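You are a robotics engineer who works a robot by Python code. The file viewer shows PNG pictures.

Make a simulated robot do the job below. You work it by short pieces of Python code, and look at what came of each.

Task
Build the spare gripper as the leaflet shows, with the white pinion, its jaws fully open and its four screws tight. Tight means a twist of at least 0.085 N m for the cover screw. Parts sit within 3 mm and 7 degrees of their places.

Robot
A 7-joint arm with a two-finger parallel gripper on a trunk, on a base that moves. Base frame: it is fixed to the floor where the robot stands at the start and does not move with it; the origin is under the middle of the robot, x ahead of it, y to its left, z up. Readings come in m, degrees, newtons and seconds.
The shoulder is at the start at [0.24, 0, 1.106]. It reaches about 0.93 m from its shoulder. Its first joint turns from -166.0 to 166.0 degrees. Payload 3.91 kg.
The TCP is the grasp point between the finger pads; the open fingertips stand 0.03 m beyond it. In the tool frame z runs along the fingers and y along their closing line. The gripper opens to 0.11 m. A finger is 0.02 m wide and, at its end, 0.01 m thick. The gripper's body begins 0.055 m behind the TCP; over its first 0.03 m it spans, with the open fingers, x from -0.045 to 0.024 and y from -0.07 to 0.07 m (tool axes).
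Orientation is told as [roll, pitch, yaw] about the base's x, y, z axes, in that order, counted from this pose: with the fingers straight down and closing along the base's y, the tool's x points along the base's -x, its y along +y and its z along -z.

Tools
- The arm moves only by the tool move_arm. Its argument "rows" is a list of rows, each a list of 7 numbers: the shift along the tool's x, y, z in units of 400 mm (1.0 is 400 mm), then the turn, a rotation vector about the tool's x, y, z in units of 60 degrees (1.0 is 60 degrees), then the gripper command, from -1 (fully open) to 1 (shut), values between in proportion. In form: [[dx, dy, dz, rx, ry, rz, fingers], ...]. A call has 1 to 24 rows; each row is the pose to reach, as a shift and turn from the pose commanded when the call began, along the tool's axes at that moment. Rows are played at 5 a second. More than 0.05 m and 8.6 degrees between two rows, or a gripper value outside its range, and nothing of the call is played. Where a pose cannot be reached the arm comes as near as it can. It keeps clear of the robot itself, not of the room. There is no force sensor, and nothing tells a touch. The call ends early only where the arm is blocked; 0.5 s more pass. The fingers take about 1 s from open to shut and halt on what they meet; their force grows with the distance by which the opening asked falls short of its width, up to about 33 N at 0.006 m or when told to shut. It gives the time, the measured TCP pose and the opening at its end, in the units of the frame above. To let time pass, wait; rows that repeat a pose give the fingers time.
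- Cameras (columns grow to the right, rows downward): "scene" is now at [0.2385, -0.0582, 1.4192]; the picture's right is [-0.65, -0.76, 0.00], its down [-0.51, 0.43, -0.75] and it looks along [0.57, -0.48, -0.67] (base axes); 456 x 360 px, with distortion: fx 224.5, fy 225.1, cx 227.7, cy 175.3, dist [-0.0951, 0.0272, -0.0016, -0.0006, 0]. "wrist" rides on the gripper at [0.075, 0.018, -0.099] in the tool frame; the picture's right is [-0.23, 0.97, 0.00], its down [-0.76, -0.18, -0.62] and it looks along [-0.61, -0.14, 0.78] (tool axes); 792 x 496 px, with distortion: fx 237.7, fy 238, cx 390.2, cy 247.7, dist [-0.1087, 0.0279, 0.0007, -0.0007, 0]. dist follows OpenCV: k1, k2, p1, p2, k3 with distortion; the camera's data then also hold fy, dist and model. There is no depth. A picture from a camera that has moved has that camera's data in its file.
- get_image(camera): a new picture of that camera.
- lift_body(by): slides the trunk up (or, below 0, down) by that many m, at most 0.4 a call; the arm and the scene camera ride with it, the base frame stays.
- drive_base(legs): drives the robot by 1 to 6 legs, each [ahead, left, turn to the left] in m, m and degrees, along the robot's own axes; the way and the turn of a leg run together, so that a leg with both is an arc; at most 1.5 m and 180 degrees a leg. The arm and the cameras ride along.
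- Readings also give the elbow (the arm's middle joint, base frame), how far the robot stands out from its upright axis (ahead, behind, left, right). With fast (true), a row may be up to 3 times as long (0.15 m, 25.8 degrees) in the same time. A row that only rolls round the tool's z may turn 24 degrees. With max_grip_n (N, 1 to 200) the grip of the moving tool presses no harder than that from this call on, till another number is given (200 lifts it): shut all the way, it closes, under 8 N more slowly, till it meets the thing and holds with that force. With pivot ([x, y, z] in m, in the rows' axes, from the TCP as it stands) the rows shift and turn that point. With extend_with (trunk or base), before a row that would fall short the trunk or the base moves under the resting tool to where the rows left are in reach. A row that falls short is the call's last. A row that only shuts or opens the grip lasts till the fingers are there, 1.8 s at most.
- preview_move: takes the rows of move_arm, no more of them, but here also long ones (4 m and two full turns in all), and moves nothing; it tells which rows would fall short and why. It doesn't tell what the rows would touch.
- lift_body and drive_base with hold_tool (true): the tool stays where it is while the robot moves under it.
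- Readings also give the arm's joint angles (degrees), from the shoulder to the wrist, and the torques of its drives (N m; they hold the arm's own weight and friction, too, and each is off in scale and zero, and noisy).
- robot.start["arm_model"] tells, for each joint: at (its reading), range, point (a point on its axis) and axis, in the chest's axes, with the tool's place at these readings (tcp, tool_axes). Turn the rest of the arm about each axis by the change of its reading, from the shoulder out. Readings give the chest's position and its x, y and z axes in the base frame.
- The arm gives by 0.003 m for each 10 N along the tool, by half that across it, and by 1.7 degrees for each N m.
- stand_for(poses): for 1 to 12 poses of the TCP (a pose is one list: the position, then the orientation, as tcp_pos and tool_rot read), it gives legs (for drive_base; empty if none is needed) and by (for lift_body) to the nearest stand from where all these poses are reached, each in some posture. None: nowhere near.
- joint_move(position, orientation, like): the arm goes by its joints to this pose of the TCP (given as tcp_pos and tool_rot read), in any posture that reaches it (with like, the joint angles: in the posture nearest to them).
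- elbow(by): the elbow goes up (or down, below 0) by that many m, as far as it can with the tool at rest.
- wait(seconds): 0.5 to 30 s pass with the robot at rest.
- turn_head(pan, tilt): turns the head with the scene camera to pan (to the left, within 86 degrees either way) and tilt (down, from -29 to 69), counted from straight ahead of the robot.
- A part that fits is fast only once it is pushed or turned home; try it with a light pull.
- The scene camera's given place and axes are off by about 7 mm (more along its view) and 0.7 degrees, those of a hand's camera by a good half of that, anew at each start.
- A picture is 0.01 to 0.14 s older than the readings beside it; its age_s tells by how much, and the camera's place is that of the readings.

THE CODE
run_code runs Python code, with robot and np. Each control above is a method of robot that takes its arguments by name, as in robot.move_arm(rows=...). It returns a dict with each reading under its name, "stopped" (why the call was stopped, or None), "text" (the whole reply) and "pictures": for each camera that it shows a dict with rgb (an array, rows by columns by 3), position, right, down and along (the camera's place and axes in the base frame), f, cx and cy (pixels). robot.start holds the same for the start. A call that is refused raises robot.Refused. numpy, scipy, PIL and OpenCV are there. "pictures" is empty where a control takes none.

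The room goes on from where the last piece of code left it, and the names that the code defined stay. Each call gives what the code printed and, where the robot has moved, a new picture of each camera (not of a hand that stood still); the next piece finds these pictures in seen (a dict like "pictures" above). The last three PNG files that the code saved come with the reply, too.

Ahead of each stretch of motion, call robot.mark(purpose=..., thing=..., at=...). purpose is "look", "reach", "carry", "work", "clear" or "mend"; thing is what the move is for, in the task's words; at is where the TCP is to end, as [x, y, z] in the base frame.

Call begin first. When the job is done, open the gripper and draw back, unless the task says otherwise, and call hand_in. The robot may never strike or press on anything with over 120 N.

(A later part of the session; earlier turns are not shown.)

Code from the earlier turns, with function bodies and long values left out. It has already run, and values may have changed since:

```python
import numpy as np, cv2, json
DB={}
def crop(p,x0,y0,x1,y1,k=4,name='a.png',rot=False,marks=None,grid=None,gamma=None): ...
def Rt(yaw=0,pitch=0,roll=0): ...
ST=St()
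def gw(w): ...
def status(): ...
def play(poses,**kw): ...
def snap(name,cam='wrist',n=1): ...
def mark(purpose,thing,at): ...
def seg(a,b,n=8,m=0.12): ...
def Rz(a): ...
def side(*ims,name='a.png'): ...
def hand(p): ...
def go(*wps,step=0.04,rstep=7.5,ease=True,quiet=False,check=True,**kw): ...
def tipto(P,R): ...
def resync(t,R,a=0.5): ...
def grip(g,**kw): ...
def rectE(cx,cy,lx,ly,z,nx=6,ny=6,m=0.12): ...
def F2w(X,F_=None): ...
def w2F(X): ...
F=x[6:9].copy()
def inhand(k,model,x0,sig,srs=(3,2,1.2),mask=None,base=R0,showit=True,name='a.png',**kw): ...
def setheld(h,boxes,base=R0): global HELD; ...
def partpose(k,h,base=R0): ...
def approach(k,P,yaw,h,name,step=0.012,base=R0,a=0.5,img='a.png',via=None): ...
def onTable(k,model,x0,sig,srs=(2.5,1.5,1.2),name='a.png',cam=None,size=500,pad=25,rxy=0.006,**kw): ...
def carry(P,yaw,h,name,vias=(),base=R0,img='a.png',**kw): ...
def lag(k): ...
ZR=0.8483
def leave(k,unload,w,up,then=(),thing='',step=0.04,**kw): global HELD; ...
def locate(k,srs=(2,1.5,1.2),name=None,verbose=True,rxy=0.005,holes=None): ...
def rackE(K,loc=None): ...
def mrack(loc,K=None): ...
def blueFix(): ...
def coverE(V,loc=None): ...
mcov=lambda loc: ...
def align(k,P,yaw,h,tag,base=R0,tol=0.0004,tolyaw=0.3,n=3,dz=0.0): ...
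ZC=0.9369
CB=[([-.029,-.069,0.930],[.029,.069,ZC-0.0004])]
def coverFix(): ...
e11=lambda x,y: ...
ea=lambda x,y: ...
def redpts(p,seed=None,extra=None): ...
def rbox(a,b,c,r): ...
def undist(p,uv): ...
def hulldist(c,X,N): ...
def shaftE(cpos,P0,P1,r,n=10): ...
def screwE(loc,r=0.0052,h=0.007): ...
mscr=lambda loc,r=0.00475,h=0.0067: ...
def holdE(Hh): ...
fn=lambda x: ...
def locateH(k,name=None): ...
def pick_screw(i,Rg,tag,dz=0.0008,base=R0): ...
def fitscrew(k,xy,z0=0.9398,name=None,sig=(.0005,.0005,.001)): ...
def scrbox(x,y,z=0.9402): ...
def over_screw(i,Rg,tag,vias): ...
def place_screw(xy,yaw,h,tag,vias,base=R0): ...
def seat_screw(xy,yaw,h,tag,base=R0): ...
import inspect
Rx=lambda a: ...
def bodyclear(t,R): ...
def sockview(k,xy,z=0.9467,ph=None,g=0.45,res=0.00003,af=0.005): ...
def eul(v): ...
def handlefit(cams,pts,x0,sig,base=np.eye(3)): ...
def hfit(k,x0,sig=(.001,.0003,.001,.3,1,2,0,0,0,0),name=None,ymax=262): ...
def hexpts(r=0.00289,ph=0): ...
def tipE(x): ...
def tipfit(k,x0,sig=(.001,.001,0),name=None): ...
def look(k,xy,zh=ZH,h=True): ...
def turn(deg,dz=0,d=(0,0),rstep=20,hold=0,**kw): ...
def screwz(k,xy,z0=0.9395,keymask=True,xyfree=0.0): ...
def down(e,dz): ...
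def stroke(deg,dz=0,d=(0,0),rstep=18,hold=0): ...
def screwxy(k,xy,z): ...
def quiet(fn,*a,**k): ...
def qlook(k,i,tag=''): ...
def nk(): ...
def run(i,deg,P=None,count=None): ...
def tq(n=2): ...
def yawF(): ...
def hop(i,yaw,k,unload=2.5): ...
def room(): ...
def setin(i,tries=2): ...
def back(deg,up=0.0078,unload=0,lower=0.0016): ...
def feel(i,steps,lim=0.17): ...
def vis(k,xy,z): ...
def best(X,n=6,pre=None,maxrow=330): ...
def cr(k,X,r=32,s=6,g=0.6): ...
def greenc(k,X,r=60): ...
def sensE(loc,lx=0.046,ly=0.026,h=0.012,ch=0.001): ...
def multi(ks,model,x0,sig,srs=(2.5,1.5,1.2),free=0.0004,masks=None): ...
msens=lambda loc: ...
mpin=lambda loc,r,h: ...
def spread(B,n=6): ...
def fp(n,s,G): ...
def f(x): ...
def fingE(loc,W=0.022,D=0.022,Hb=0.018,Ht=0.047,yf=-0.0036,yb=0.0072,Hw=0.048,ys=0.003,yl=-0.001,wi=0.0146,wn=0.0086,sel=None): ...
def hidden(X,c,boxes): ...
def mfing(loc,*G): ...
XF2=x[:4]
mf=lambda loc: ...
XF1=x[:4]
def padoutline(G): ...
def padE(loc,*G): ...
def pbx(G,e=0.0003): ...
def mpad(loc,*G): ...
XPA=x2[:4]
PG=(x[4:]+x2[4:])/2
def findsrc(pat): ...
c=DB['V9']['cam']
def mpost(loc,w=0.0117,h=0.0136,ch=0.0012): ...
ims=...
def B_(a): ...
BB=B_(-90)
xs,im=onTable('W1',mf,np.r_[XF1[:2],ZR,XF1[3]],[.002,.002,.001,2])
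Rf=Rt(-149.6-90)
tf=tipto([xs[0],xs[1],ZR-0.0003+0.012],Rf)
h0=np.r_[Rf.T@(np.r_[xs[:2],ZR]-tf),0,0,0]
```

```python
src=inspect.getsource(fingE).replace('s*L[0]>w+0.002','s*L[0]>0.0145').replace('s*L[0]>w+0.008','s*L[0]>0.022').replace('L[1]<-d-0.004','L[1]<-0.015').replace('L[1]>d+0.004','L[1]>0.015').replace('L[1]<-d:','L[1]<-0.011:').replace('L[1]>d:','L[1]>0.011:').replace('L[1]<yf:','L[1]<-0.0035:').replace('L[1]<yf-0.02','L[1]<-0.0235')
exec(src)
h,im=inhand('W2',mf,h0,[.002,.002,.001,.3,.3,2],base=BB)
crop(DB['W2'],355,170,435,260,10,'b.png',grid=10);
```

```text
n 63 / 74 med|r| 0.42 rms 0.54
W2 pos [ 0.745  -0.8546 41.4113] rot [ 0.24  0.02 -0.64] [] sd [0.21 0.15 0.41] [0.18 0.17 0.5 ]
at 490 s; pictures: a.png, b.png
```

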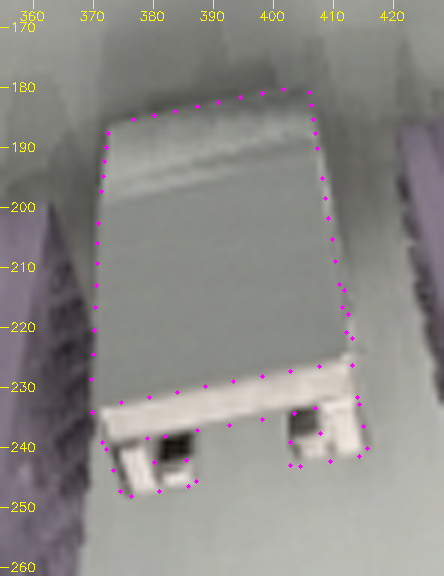

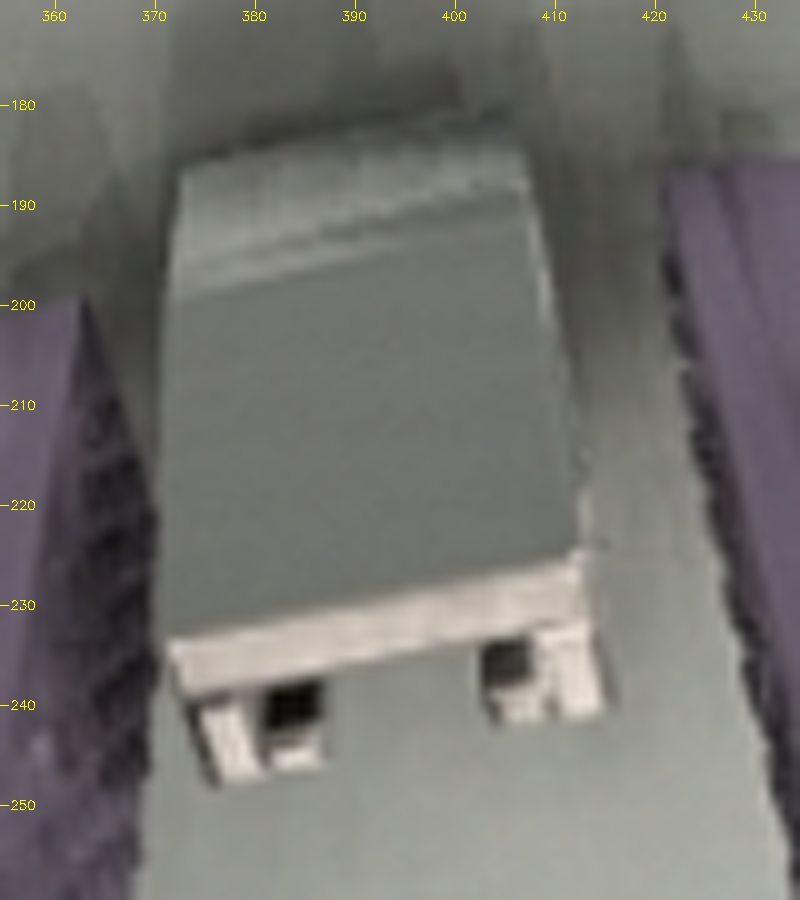

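```python
grip(1);snap('W3');h0=np.r_[h[0],0,h[2],0,0,0];assert 0.018<ST.r['grip_width']<0.0235
hf1,im=inhand('W3',mf,h0,[.001,.0005,.0005,0,0,1],base=BB,name=None)
FBH=[([-.011,-.011,0],[.011,.011,.018]),([-.011,-.004,0.018],[.011,.011,.0485])];setheld(hf1,FBH,BB)
ZP=ZC+0.014;PL_=POSTL*[1,1,0];mark('carry','finger',F2w(PL_+[0,0,ZC+hf1[2]]))
p0=ST.p.copy()
carry(PL_+[0,0,ZP+0.014],0,hf1,'W4',vias=[(p0+[0,0,0.03],ST.R),([0.885,-0.02,0.98],Rt(160)),([0.85,-0.14,1.025],Rt(235)),(F2w(PL_+[0.002,0.012,1.025]),)],base=BB,img='a.png',rstep=8.2)
status();h2,im2=inhand('W4',mf,hf1,[.001,.0005,.001,0,0,1],base=BB,name=None);side(im,im2,name='b.png')
```

```text
grip 0.0216 None t 490.5
n 36 / 74 med|r| 0.2 rms 0.42
W3 pos [ 0.8888  0.0438 40.8776] rot [ 0.    0.   -0.35] [] sd [0.2  0.09 0.32] [0.   0.   0.47]
W4 hand(F) [   0.94   41.56 1003.85] rpy(F) [  0.17   0.28 -89.78] vis-read [-0.1  2.5 -1.7] [ 0.03  0.04 -0.04] vis-cmd [ 1.2  0.3 -1.9] n 157 rms 0.33
  part(F) mm [  1.1   42.65 962.98] rpy [ 0.28 -0.17 -0.13]
t 495.2 tcp [ 0.8296 -0.2318  1.0063] rpy [  0.2    0.2  -89.15] w 0.0216 err_mm [ 1.5 -1.5  0.5] rot [ 0.2  -0.2  -0.07] stop None
   q [-60.1, 110.0, 81.0, 130.6, 69.3, 83.7, -161.7] tau [0.06, 10.88, -8.49, -2.05, 0.18, 0.04, 0.0] elbow [0.68  0.095 1.236]
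n 44 / 74 med|r| 0.14 rms 0.29
W4 pos [ 0.8188  0.0506 41.655 ] rot [0.   0.   0.05] [] sd [0.18 0.08 0.28] [0.   0.   0.36]
at 495 s; pictures: scene, wrist, a.png, b.png
```

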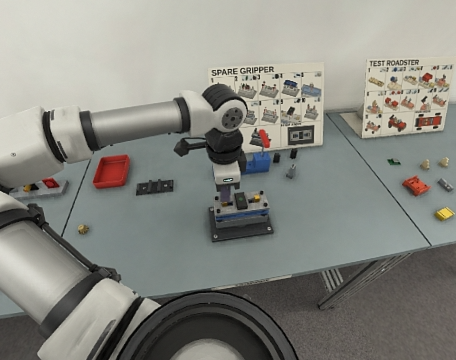

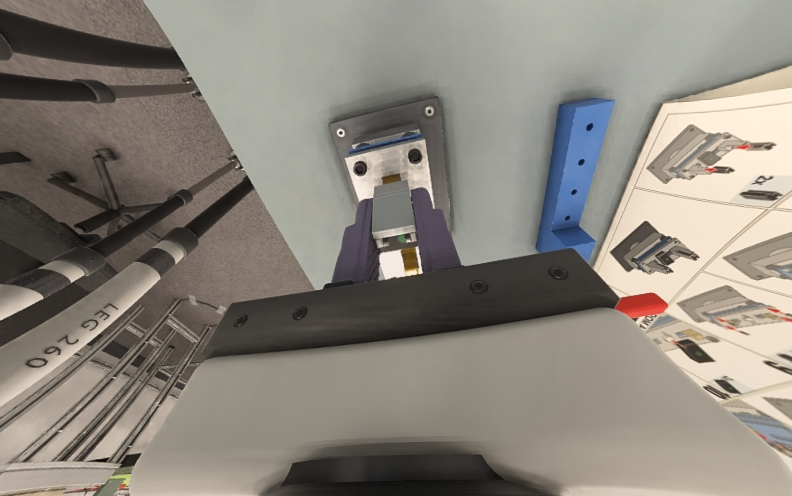

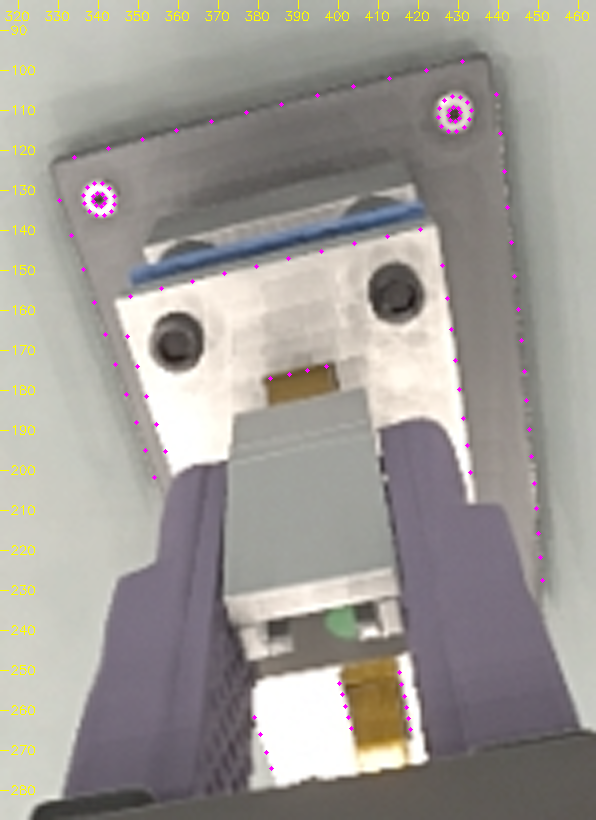

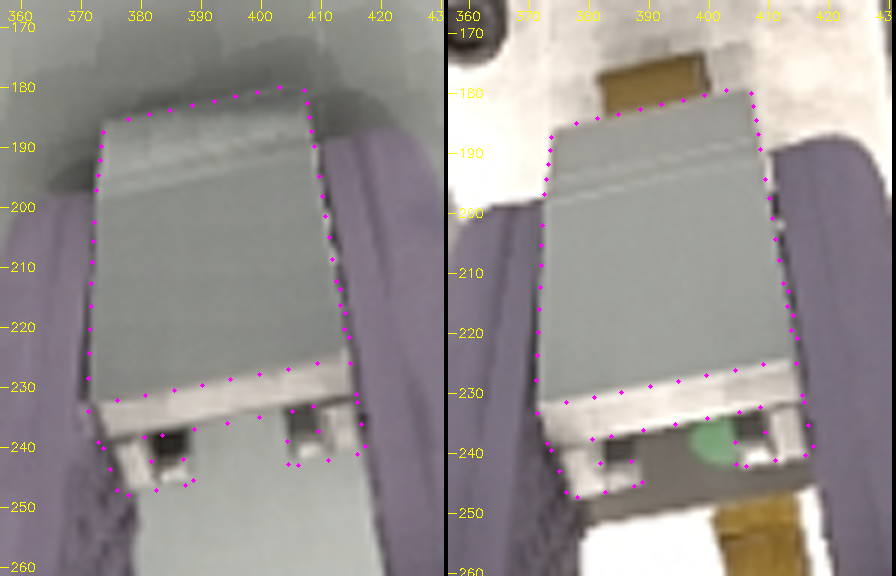

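```python
hf1=np.r_[0.00085,0.00005,0.0415,0,0,0];TL=np.array([-0.0002,0.0423,0])
approach('W4',TL+[0,0,ZP+0.0025],0,hf1,'W5',step=0.004,img=None,base=BB,a=0.7,via=0.004)
k=align('W5',TL,0,hf1,'W5a',base=BB,tol=0.0007,tolyaw=0.7,n=1,dz=-0.0003);print(k)
```

```text
W5 hand(F) [  0.43  41.6  994.95] rpy(F) [  0.01  -0.27 -89.81] vis-read [ 0.6  3.1 -0.5] [-0.1   0.11 -0.08] vis-cmd [0.7 0.2 0.1] n 151 rms 0.32
   tau [-0.75, 10.21, -8.17, -1.68, 0.23, 0.01, 0.05] w 0.0216
  part(F) mm [  0.49  42.25 953.45] rpy [-0.27 -0.01  0.19]
  part(F) mm [  0.49  42.25 953.45] rpy [-0.27 -0.01  0.19]
W5
at 496 s; pictures: scene, wrist
```

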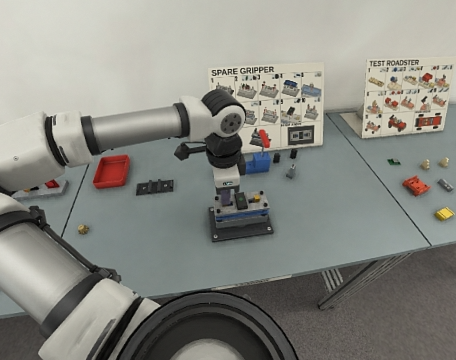

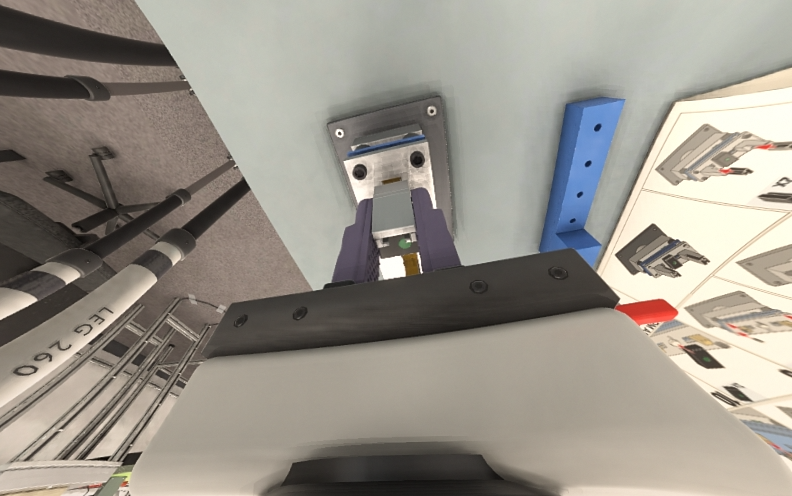

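```python
def stepdown(k,e,dz,h,base,model,step=0.002,name='a.png'):
    p0=ST.p.copy();E=Rz(F[2])@[e[0],e[1],0];n=max(2,int(np.ceil(abs(dz)/step)));assert play([(p0+E+[0,0,dz*s],ST.R,ST.g) for s in np.arange(1,n+1)/n])
    snap(k);locate(k);P,_=partpose(k,h,base);print('   lag',lag(k).round(1),'tau',ST.r['joint torques'],'w',ST.r['grip_width'])
    hh,im=inhand(k,model,h,[.001,.0005,.001,0,1,1],base=base,name=name,verbose=False);return P
P=stepdown('W6',(-0.0005,0),-0.0075,hf1,BB,mf)
```

```text
W6 hand(F) [ -0.34  41.18 988.98] rpy(F) [  0.14  -0.16 -89.77] vis-read [-0.4  2.7 -1.5] [-0.04  0.1  -0.08] vis-cmd [ 0.4 -0.3  1.6] n 151 rms 0.35
  part(F) mm [ -0.19  41.91 947.48] rpy [-0.16 -0.14  0.23]
   lag [ 0.4 -0.3  1.6] tau [0.58, 10.19, -7.04, -1.41, 0.12, -0.22, 0.07] w 0.0216
W6 pos [ 0.5735 -0.1682 42.0281] rot [ 0.    0.57 -0.39] [] sd [0.22 0.17 0.34] [0.   0.24 0.49]
at 497 s; pictures: scene, wrist, a.png
```

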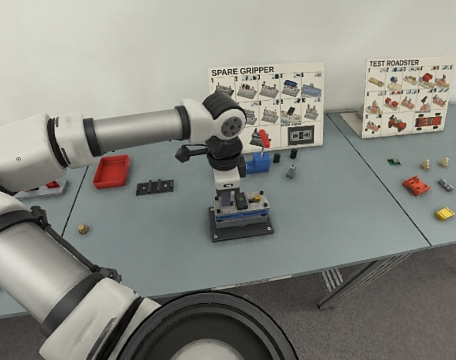

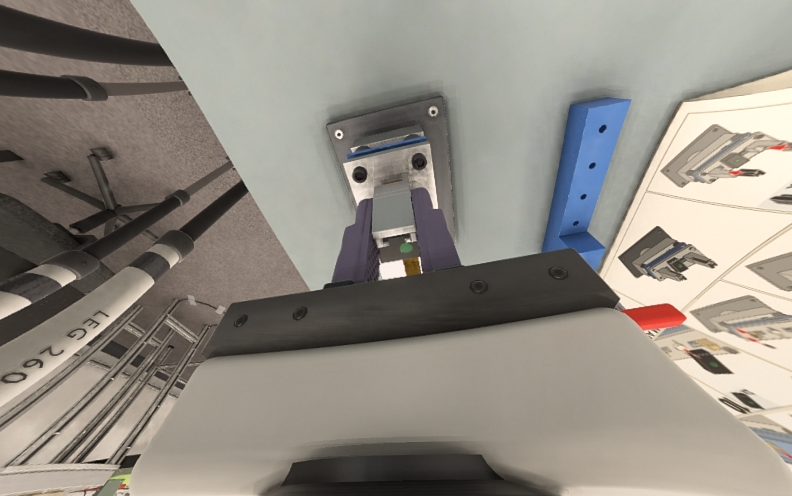

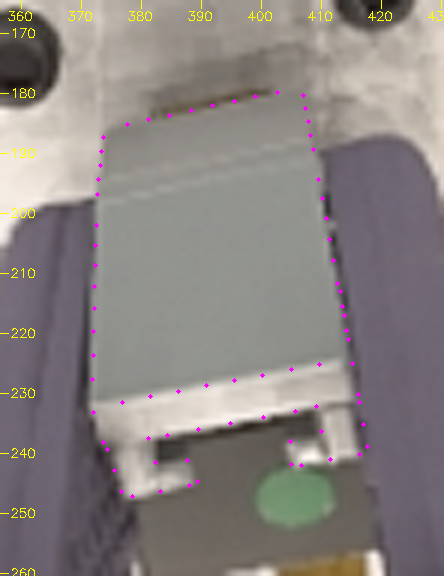

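```python
mark('work','finger',F2w(TL+[0,0,ZC+hf1[2]]))
P=stepdown('W7',(0,0.0003),-0.007,hf1,BB,mf)
```

```text
W7 hand(F) [ -0.64  41.45 983.98] rpy(F) [  0.38  -0.43 -89.77] vis-read [ 0.2  3.  -1.5] [-0.05  0.11 -0.09] vis-cmd [ 0.1 -0.3  3.6] n 146 rms 0.28
  part(F) mm [ -0.32  41.99 942.47] rpy [-0.43 -0.38  0.23]
   lag [ 0.1 -0.3  3.6] tau [-0.04, 9.47, -4.47, -0.91, 0.13, 0.51, 0.08] w 0.0216
W7 pos [ 0.782  -0.0894 41.6705] rot [ 0.    0.52 -0.42] [] sd [0.18 0.14 0.28] [0.   0.22 0.48]
at 498 s; pictures: scene, wrist, a.png
```

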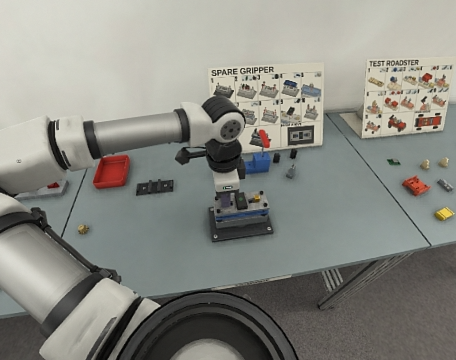

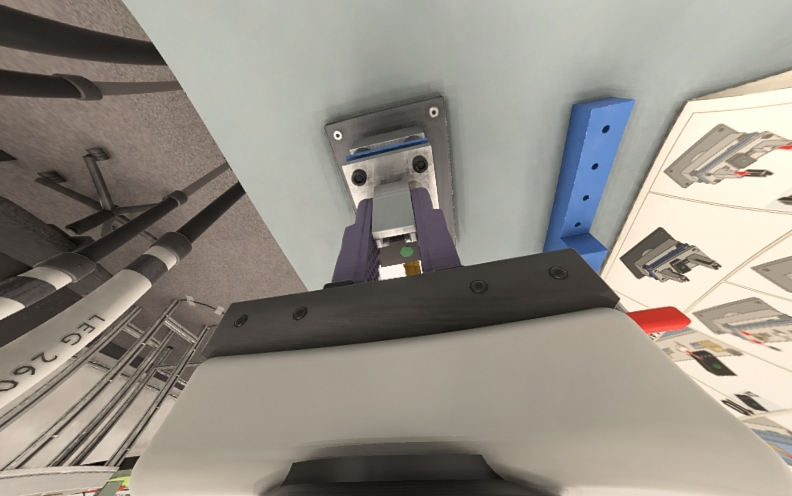

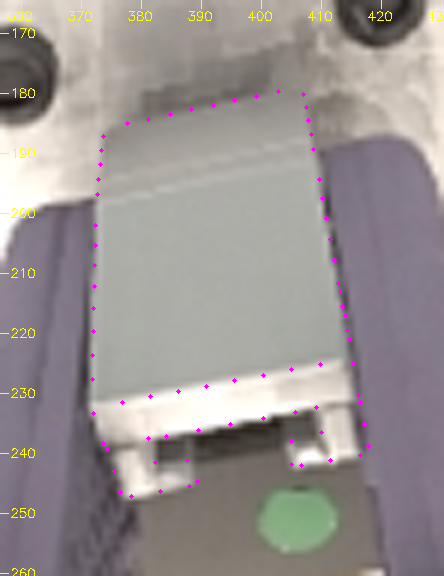

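```python
P=stepdown('W8',(0,0),-0.007,hf1,BB,mf)
```

```text
W8 hand(F) [ -0.47  41.24 979.32] rpy(F) [  0.23  -0.25 -89.79] vis-read [-0.3  1.8 -1.8] [-0.06  0.08 -0.09] vis-cmd [ 0.3 -0.5  5.9] n 143 rms 0.31
  part(F) mm [ -0.25  41.91 937.82] rpy [-0.25 -0.23  0.21]
   lag [ 0.3 -0.5  5.9] tau [0.64, 8.55, -3.75, 0.01, 0.11, -0.2, 0.02] w 0.0216
W8 pos [ 0.8228 -0.19   41.6481] rot [ 0.    0.63 -0.62] [] sd [0.24 0.15 0.36] [0.   0.23 0.49]
at 499 s; pictures: scene, wrist, a.png
```

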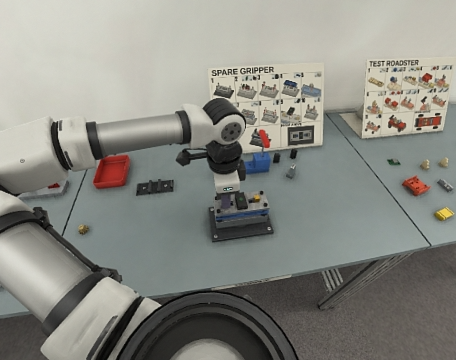

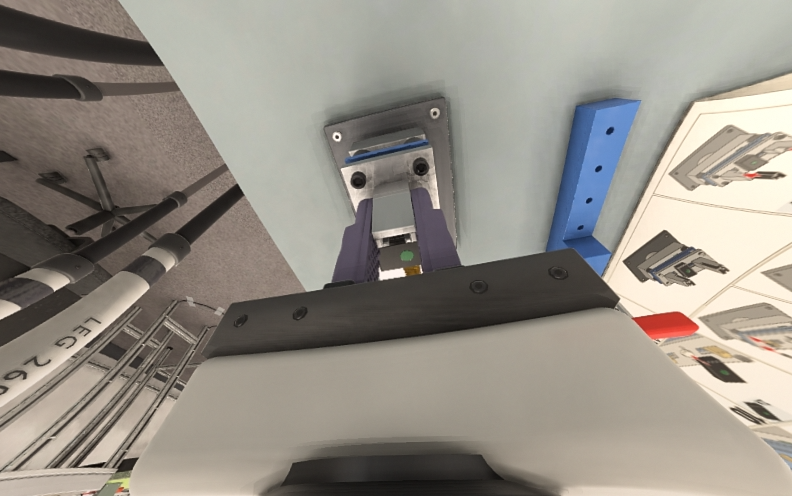

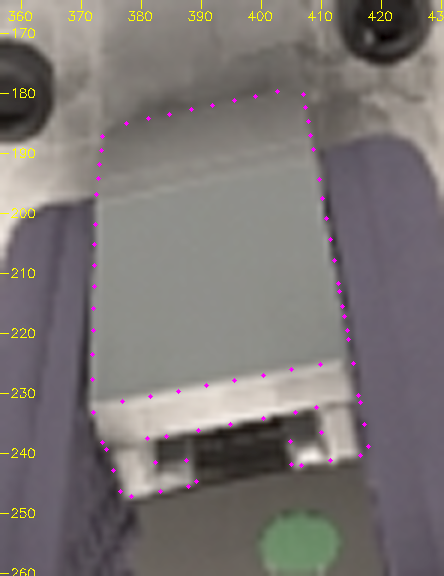

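```python
P=stepdown('W9',(0,0),-0.0028,hf1,BB,mf)
```

```text
W9 hand(F) [ -0.58  41.29 979.39] rpy(F) [  0.43  -0.2  -89.75] vis-read [-0.4  1.9 -1.6] [-0.02  0.03 -0.05] vis-cmd [ 0.2 -0.5  8.8] n 144 rms 0.35
  part(F) mm [ -0.22  42.   937.89] rpy [-0.2  -0.43  0.25]
   lag [ 0.2 -0.5  8.8] tau [0.7, 7.34, -0.29, 0.55, 0.18, -0.37, -0.02] w 0.0216
W9 pos [ 1.0828 -0.0619 41.3132] rot [ 0.    0.58 -0.43] [] sd [0.29 0.17 0.42] [0.   0.24 0.5 ]
at 500 s; pictures: scene, wrist, a.png
```

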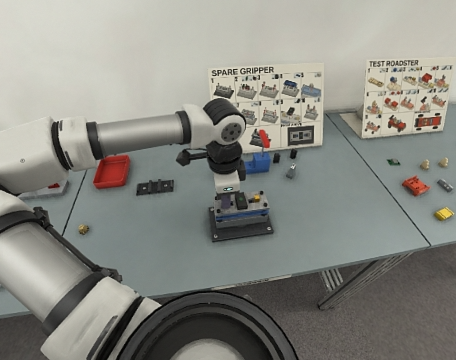

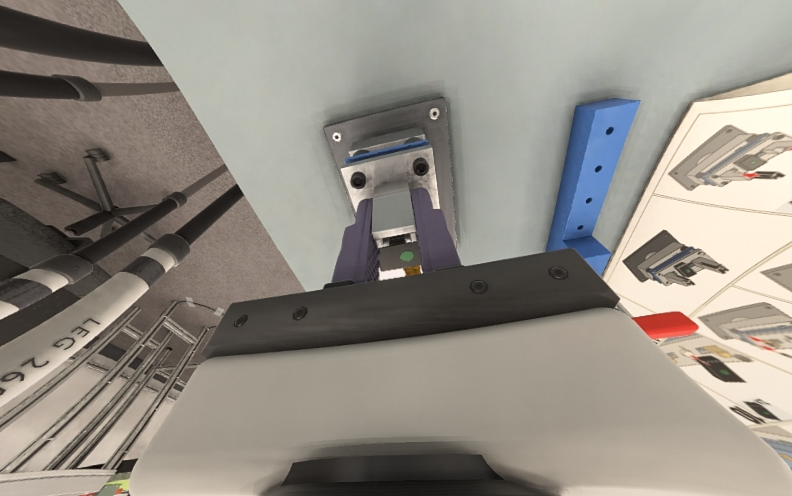

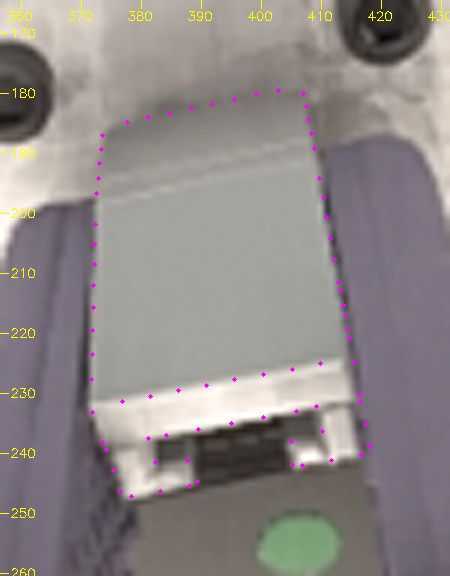

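```python
leave('W9',0.0084,0.036,0.048,thing='finger')
def fingbox(y,z=0.9379): s=np.sign(y);return [([-.011,y-.011,z],[.011,y+.011,z+.018]),([-.011,min(y-s*.0035,y+s*.009),z],[.011,max(y-s*.0035,y+s*.009),z+.048])]
CB+=fingbox(0.042);snap('W10');locate('W10');c=DB['W10']['cam']
xs,i1=onTable('W10',mf,np.r_[F2w([0,0.042,0.9379]),F[2]],[.001,.001,.0005,1],cam=c,rxy=0,name=None);print('finger F',w2F(xs[:3])*1e3,xs[3]-F[2])
Rf=Rt(XF2[3]-90);tf=tipto([XF2[0],XF2[1],0.8468+0.012],Rf);mark('reach','finger',tf)
print([bodyclear(tf+[0,0,z],Rf) for z in(0,0.02,0.05,0.09)])
go(([0.865,-0.33,1.04],Rt(180)),([0.93,-0.45,1.03],Rt(80),gw(0.04)),(tf+[-0.008,-0.004,0.10],Rf),(tf+[0,0,0.05],),rstep=8.2);snap('X1')
xs,im=onTable('X1',mf,np.r_[XF2[:2],ZR,XF2[3]],[.002,.002,.001,1],name=None);side(i1,im)
```

```text
W10 hand(F) [  -1.12   41.96 1026.33] rpy(F) [  0.03  -0.09 -89.81] vis-read [ 0.4  1.7 -2. ] [ 0.05  0.04 -0.07] vis-cmd [-0.4  0.2 -0.7] n 190 rms 0.33
n 73 / 79 med|r| 0.17 rms 0.32
W10 pos [ 828.1  -229.59  938.18] yaw 0.59 dims [] sd [0.07 0.16 0.35] 0.37
finger F [ -0.1769  42.0007 938.1818] 0.02388629207850923
[[np.float64(46.0), np.float64(25.3)], [np.float64(60.3), np.float64(25.3)], [np.float64(60.3), np.float64(25.6)], [np.float64(74.2), np.float64(50.6)]]
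t 509.0 tcp [ 0.9785 -0.4721  0.9394] rpy [-0.3  -0.2  49.35] w 0.0398 err_mm [0.6 0.5 0.6] rot [-0.04 -0.36  0.16] stop None
   q [-11.9, 91.6, 86.9, 85.2, 89.0, 93.1, 57.4] tau [0.07, 16.91, -9.75, 0.24, 0.15, 0.02, 0.0] elbow [ 0.841 -0.136  1.121]
n 70 / 78 med|r| 0.17 rms 0.32
X1 pos [ 977.89 -472.13  848.56] yaw 139.02 dims [] sd [0.19 0.16 0.51] 0.38
at 509 s; pictures: scene, wrist, a.png
```

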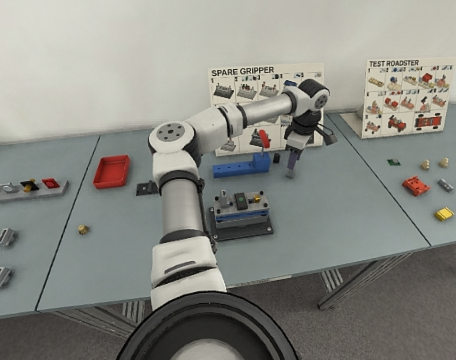

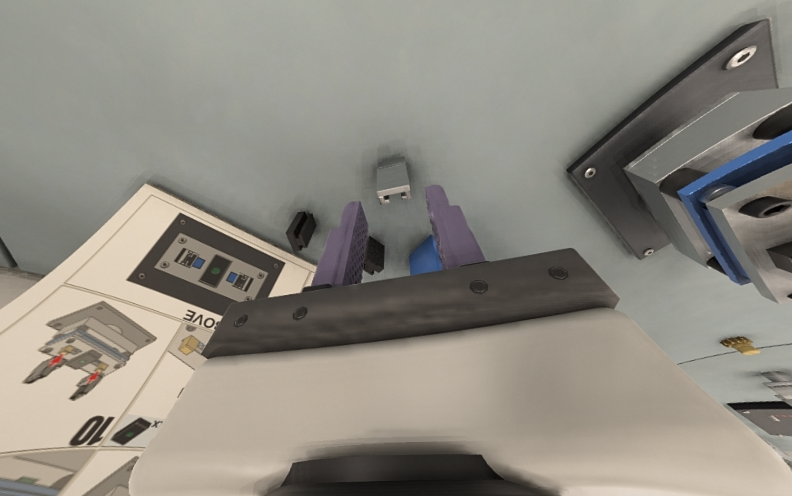

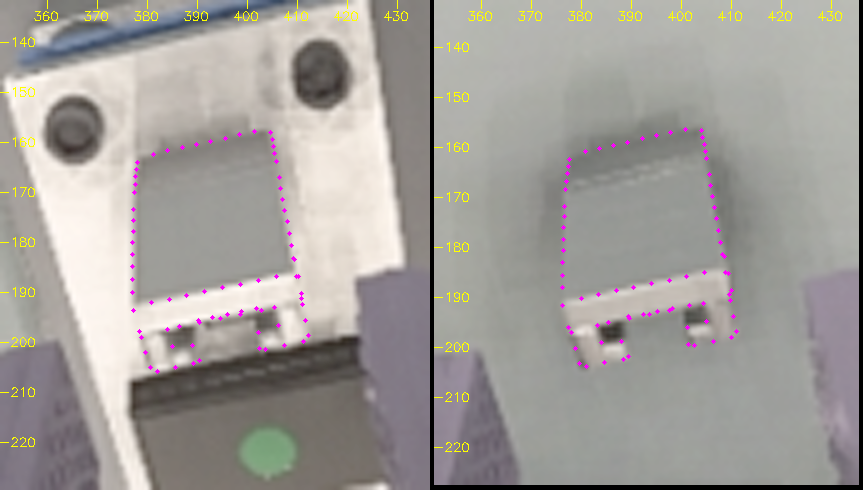

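```python
resync(*hand(DB['X1']),a=0.5);Rf=Rt(139.1-90);tf=tipto([xs[0],xs[1],ZR+0.012],Rf)
go((tf+[0,0,0.03],Rf,gw(0.034)),(tf,),step=0.016,quiet=True);snap('X2')
h0=np.r_[0,0,0.042,0,0,0];print(hand(DB['X2'])[0][2]-ZR)
h,im=inhand('X2',mf,h0,[.002,.002,.001,.3,.3,2],base=BB,name=None);assert np.abs(h[:2]).max()<0.002
grip(1);snap('X3');h0=np.r_[h[0],0,h[2],0,0,0];assert 0.018<ST.r['grip_width']<0.0235
hf2,im2=inhand('X3',mf,h0,[.001,.0005,.0005,0,0,1],base=BB,name=None);side(im,im2)
```

```text
0.043689395392855435
n 58 / 74 med|r| 0.19 rms 0.31
X2 pos [-0.5281  0.3831 43.5345] rot [-0.44  0.27 -0.57] [] sd [0.22 0.11 0.33] [0.21 0.16 0.34]
grip 0.0216 None t 511.1
n 32 / 74 med|r| 0.3 rms 0.47
X3 pos [-0.3014  0.1798 43.7958] rot [0.   0.   0.18] [] sd [0.27 0.11 0.39] [0.   0.   0.54]
at 511 s; pictures: scene, wrist, a.png
```

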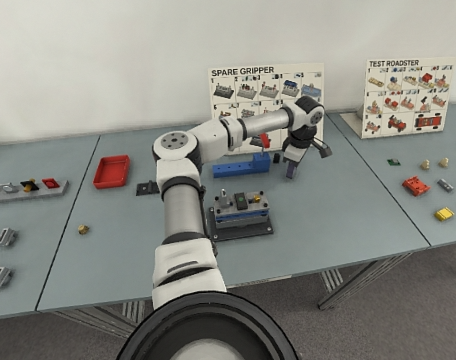

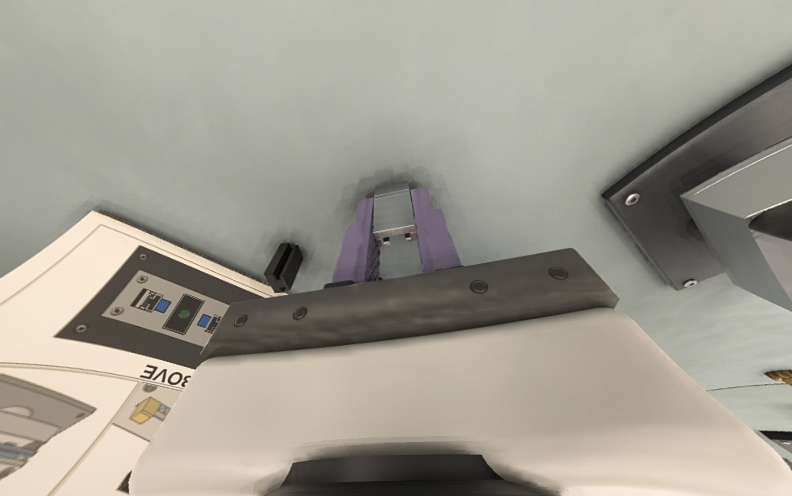

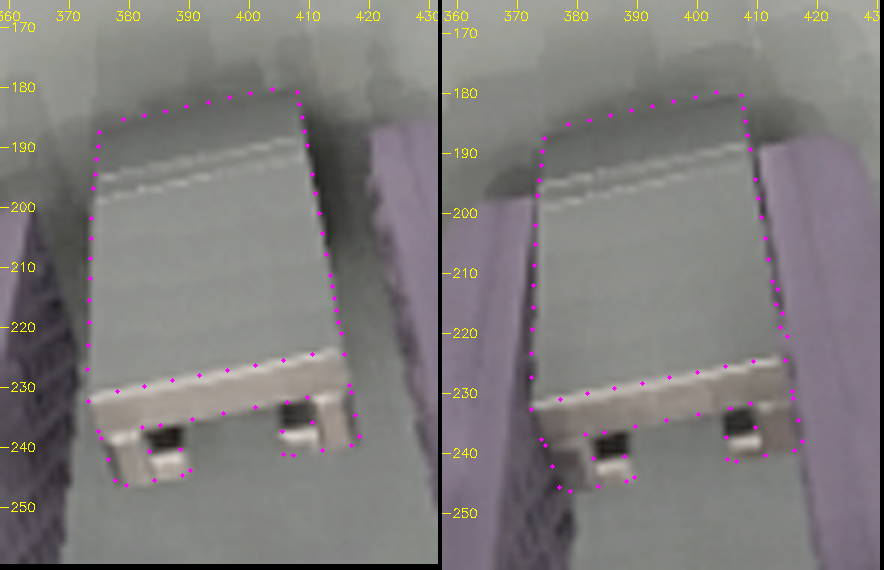

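```python
setheld(hf2,FBH,BB);TR=np.array([-0.0003,-0.0422,0]);mark('carry','finger',F2w(TR+[0,0,0.9379+hf2[2]]))
p0=ST.p.copy()
carry(TR+[0,0,ZP+0.014],180,hf2,'X4',vias=[(p0+[0,0,0.03],ST.R),([0.955,-0.462,0.985],Rt(55)),([0.875,-0.375,1.027],Rt(82)),(F2w(TR+[0.005,-0.008,1.027]),)],base=BB,img='a.png')
h2,im2=inhand('X4',mf,hf2,[.001,.0005,.001,0,0,1],base=BB,name='b.png')
```

```text
X4 hand(F) [  -0.25  -44.58 1008.93] rpy(F) [-0.19  0.05 89.88] vis-read [ 1.  -0.4 -2.3] [ 0.26 -0.12 -0.09] vis-cmd [-0.1 -2.1  0.2] n 149 rms 0.3
  part(F) mm [ -0.28 -44.32 965.13] rpy [   0.05    0.19 -179.94]
n 41 / 74 med|r| 0.21 rms 0.35
X4 pos [-0.9412 -0.     44.6615] rot [ 0.    0.   -0.06] [] sd [0.23 0.09 0.35] [0.   0.   0.42]
at 514 s; pictures: scene, wrist, a.png, b.png
```

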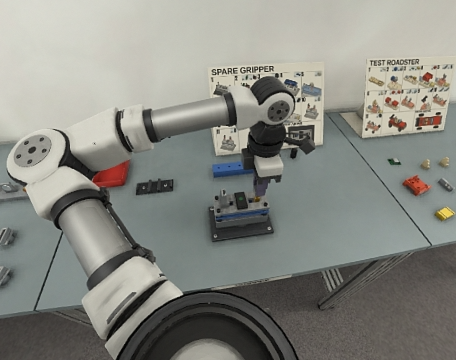

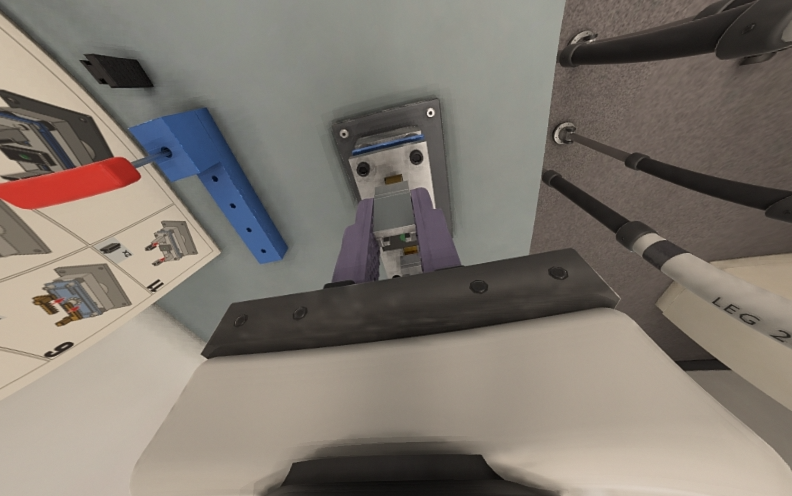

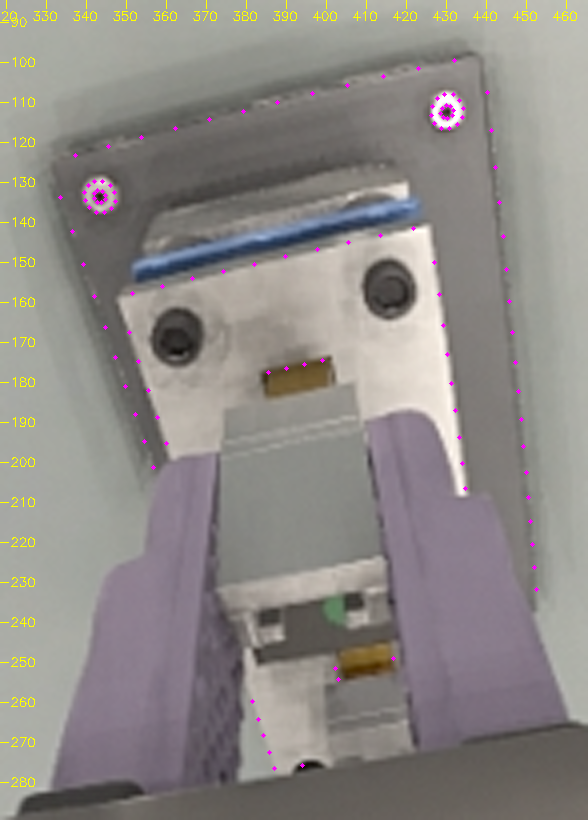

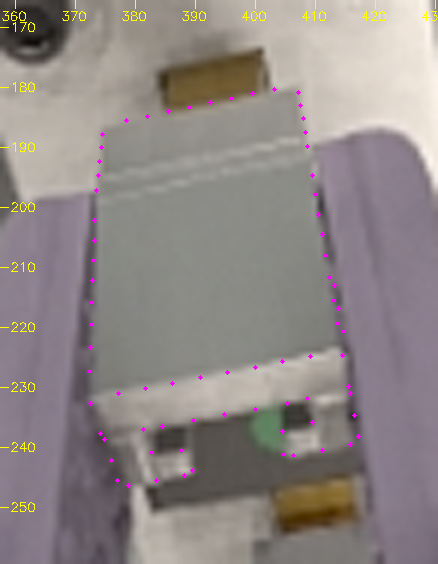

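```python
hf2=np.r_[-0.00075,0.0,0.0443,0,0,0]
approach('X4',TR+[0,0,ZP+0.0025],180,hf2,'X5',step=0.004,img=None,base=BB,a=0.7,via=0.004)
k=align('X5',TR,180,hf2,'X5a',base=BB,tol=0.0009,tolyaw=0.7,n=1,dz=-0.0003);print(k);P,_=partpose(k,hf2,BB)
```

```text
X5 hand(F) [ -0.79 -42.53 998.88] rpy(F) [ 0.27  0.12 89.82] vis-read [ 0.5  0.5 -1. ] [ 0.13 -0.05 -0.09] vis-cmd [-0.5  0.4  1.2] n 145 rms 0.31
   tau [-0.47, 10.91, -8.86, -0.91, 0.22, -0.05, 0.04] w 0.0216
  part(F) mm [ -1.   -41.87 954.58] rpy [  0.12  -0.27 179.82]
  part(F) mm [ -1.   -41.87 954.58] rpy [  0.12  -0.27 179.82]
X5
  part(F) mm [ -1.   -41.87 954.58] rpy [  0.12  -0.27 179.82]
at 515 s; pictures: scene, wrist
```

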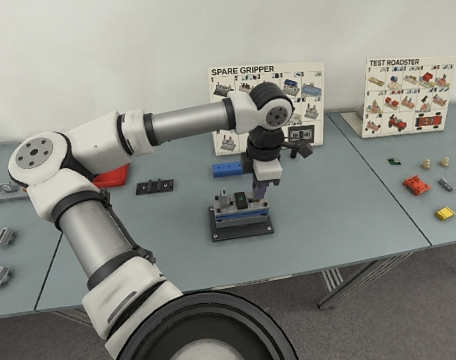

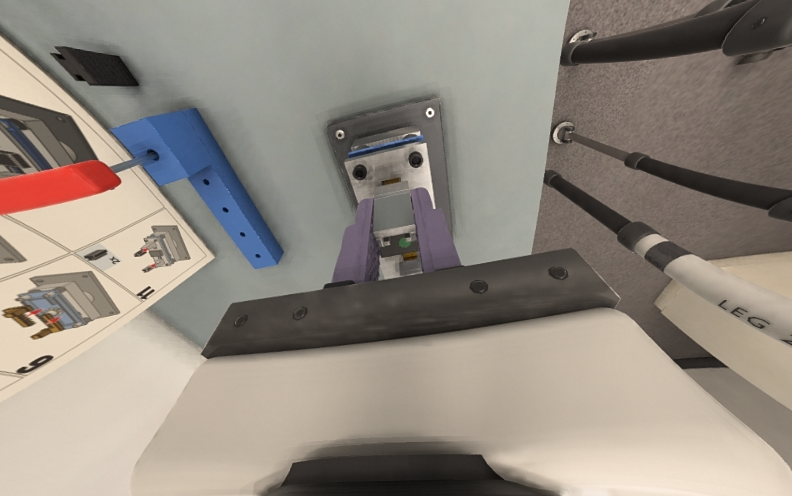

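```python
P=stepdown('X6',(0.0005,-0.0003),-0.0085,hf2,BB,mf,name=None);assert P[2]<0.949,'caught'
mark('work','finger',F2w(TR+[0,0,0.9379+hf2[2]]))
cmdz=P[2]-(lag('X6')[2]-1.0)*1e-3
P=stepdown('X7',(0,0),(0.9379-0.0068)-cmdz,hf2,BB,mf)
```

```text
X6 hand(F) [ -0.18 -43.15 991.51] rpy(F) [ 0.24 -0.06 89.8 ] vis-read [ 0.4 -1.1 -2.4] [ 0.28 -0.13 -0.13] vis-cmd [-0.4  0.1  2.3] n 140 rms 0.33
  part(F) mm [ -0.36 -42.36 947.21] rpy [ -0.06  -0.24 179.8 ]
   lag [-0.4  0.1  2.3] tau [-0.28, 10.64, -7.54, -0.72, 0.25, -0.12, 0.02] w 0.0216
X6 pos [-1.318   0.0542 45.1793] rot [ 0.   -0.01 -0.37] [] sd [0.23 0.18 0.35] [0.   0.26 0.55]
X7 hand(F) [ -0.46 -43.85 982.34] rpy(F) [ 0.05 -0.05 89.89] vis-read [ 1.4 -0.6 -1.1] [ 0.22 -0.   -0.05] vis-cmd [-0.7 -0.6  7.9] n 139 rms 0.29
  part(F) mm [ -0.5  -43.07 938.04] rpy [ -0.05  -0.05 179.89]
   lag [-0.7 -0.6  7.9] tau [0.13, 8.28, -2.1, 0.37, 0.13, -0.27, 0.0] w 0.0216
X7 pos [-1.2675 -0.0565 45.0923] rot [ 0.    0.09 -0.14] [] sd [0.19 0.15 0.3 ] [0.   0.23 0.5 ]
at 518 s; pictures: scene, wrist, a.png
```

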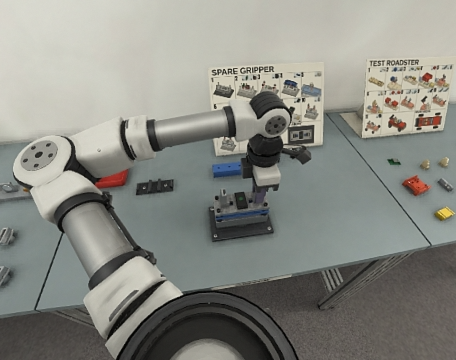

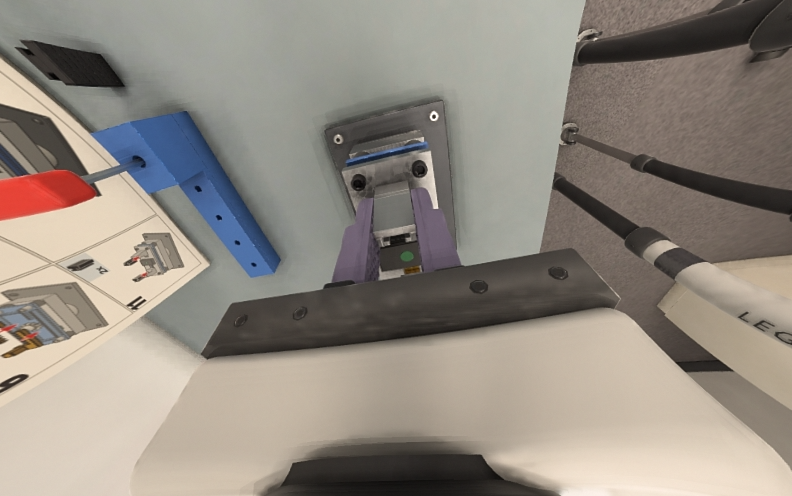

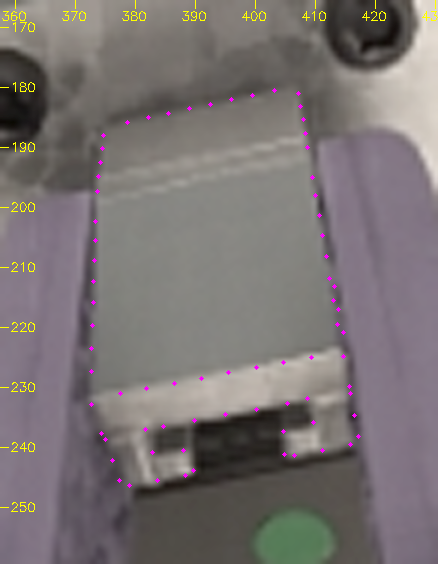

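```python
leave('X7',0.0069,0.036,0.046,thing='finger')
CB+=fingbox(-0.042);snap('X8');locate('X8');c=DB['X8']['cam']
xs,i1=onTable('X8',mf,np.r_[F2w([0,-0.0423,0.9379]),F[2]+180],[.001,.001,.0003,1],cam=c,rxy=0,name=None);print('finger F',w2F(xs[:3])*1e3,xs[3]-F[2])
PG0=PG.copy();mp=lambda loc:mpad(loc)
def padgrasp(X,z,a,ox=0.0,depth=0.014):
    B=B_(a);h=np.array([ox,0,0.03+PG[7]-depth])-B@[0,(PG[1]+PG[5])/2,0];R=Rt(X[3]+a)
    return np.array([X[0],X[1],z])-R@h,R,np.r_[h,0,0,0],B
tp,Rp,hp0,BP=padgrasp(XPA,0.8468,180,-0.003);mark('reach','pad',tp);print(tp,hp0,[bodyclear(tp+[0,0,z],Rp) for z in(0,0.02,0.03,0.06)])
go(([0.92,-0.41,1.04],Rt(88),gw(0.03)),([1.035,-0.465,1.01],Rp,gw(0.028)),(tp+[0,-0.008,0.06],),(tp+[0,-0.003,0.03],));snap('Y1')
xs,im=onTable('Y1',mp,np.r_[XPA[:2],ZR,XPA[3]],[.002,.002,.001,1],name=None);side(i1,im)
```

```text
X8 hand(F) [   0.77  -43.18 1030.34] rpy(F) [ 0.03  0.04 89.81] vis-read [ 1.4 -0.8 -2.2] [ 0.12 -0.07 -0.08] vis-cmd [0.6 0.1 3. ] n 171 rms 0.3
n 76 / 79 med|r| 0.15 rms 0.35
X8 pos [ 828.63 -314.57  937.91] yaw 180.99 dims [] sd [0.06 0.13 0.26] 0.34
finger F [ -0.4892 -42.9825 937.9063] 180.42193596169184
[ 1.0519 -0.4471  0.8975] [-0.003  -0.0041  0.0507  0.      0.      0.    ] [[np.float64(29.9), np.float64(8.8)], [np.float64(29.9), np.float64(8.8)], [np.float64(29.9), np.float64(8.8)], [np.float64(37.1), np.float64(24.1)]]
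t 522.4 tcp [ 1.0502 -0.449   0.9294] rpy [ 0.1   0.3  84.45] w 0.0285 err_mm [-1.7  1.1  1.9] rot [-0.29  0.13  0.22] stop None
   q [-9.5, 94.0, 91.6, 69.7, 85.3, 89.7, 35.4] tau [-0.61, 18.12, -9.04, 0.1, 0.15, -0.06, -0.04] elbow [ 0.841 -0.154  1.132]
n 70 / 80 med|r| 0.22 rms 0.38
Y1 pos [1056.03 -443.1   848.92] yaw -94.47 dims [] sd [0.1  0.3  0.59] 0.35
at 522 s; pictures: scene, wrist, a.png
```

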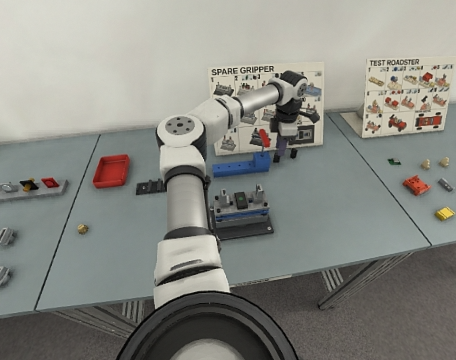

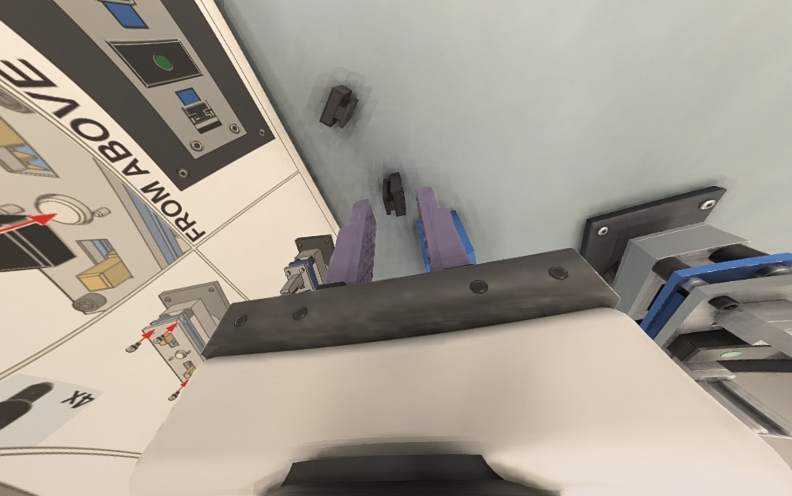

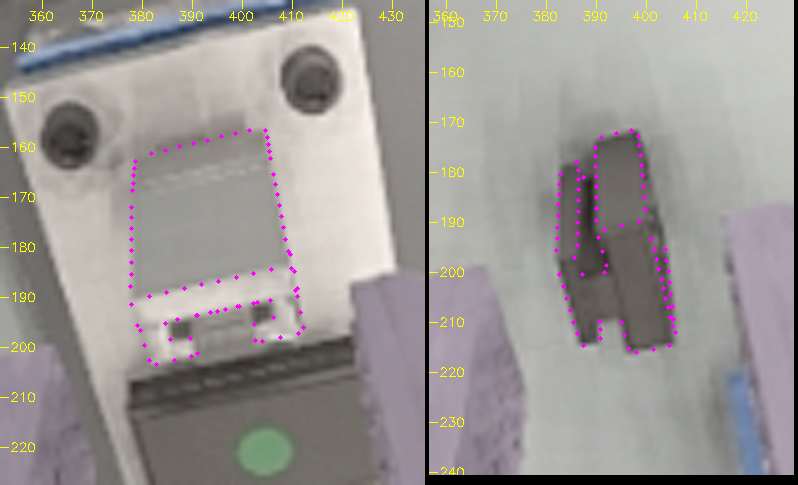

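```python
resync(*hand(DB['Y1']),a=0.5);xs[3]=-95.2
tp,Rp,hp0,BP=padgrasp(xs,xs[2]-0.0003,180,-0.0028)
go((tp+[0,0,0.014],Rp,gw(0.024)),(tp,),step=0.012,quiet=True);snap('Y2');print(hand(DB['Y2'])[0][2]-ZR)
h,im=inhand('Y2',mp,hp0,[.002,.002,.001,.3,.3,2],base=BP,name='a.png')
```

```text
0.05085943532240533
n 72 / 80 med|r| 0.19 rms 0.47
Y2 pos [-3.0715 -3.428  50.7189] rot [0.09 0.17 0.22] [] sd [0.29 0.09 0.51] [0.17 0.24 0.31]
at 524 s; pictures: scene, wrist, a.png
```

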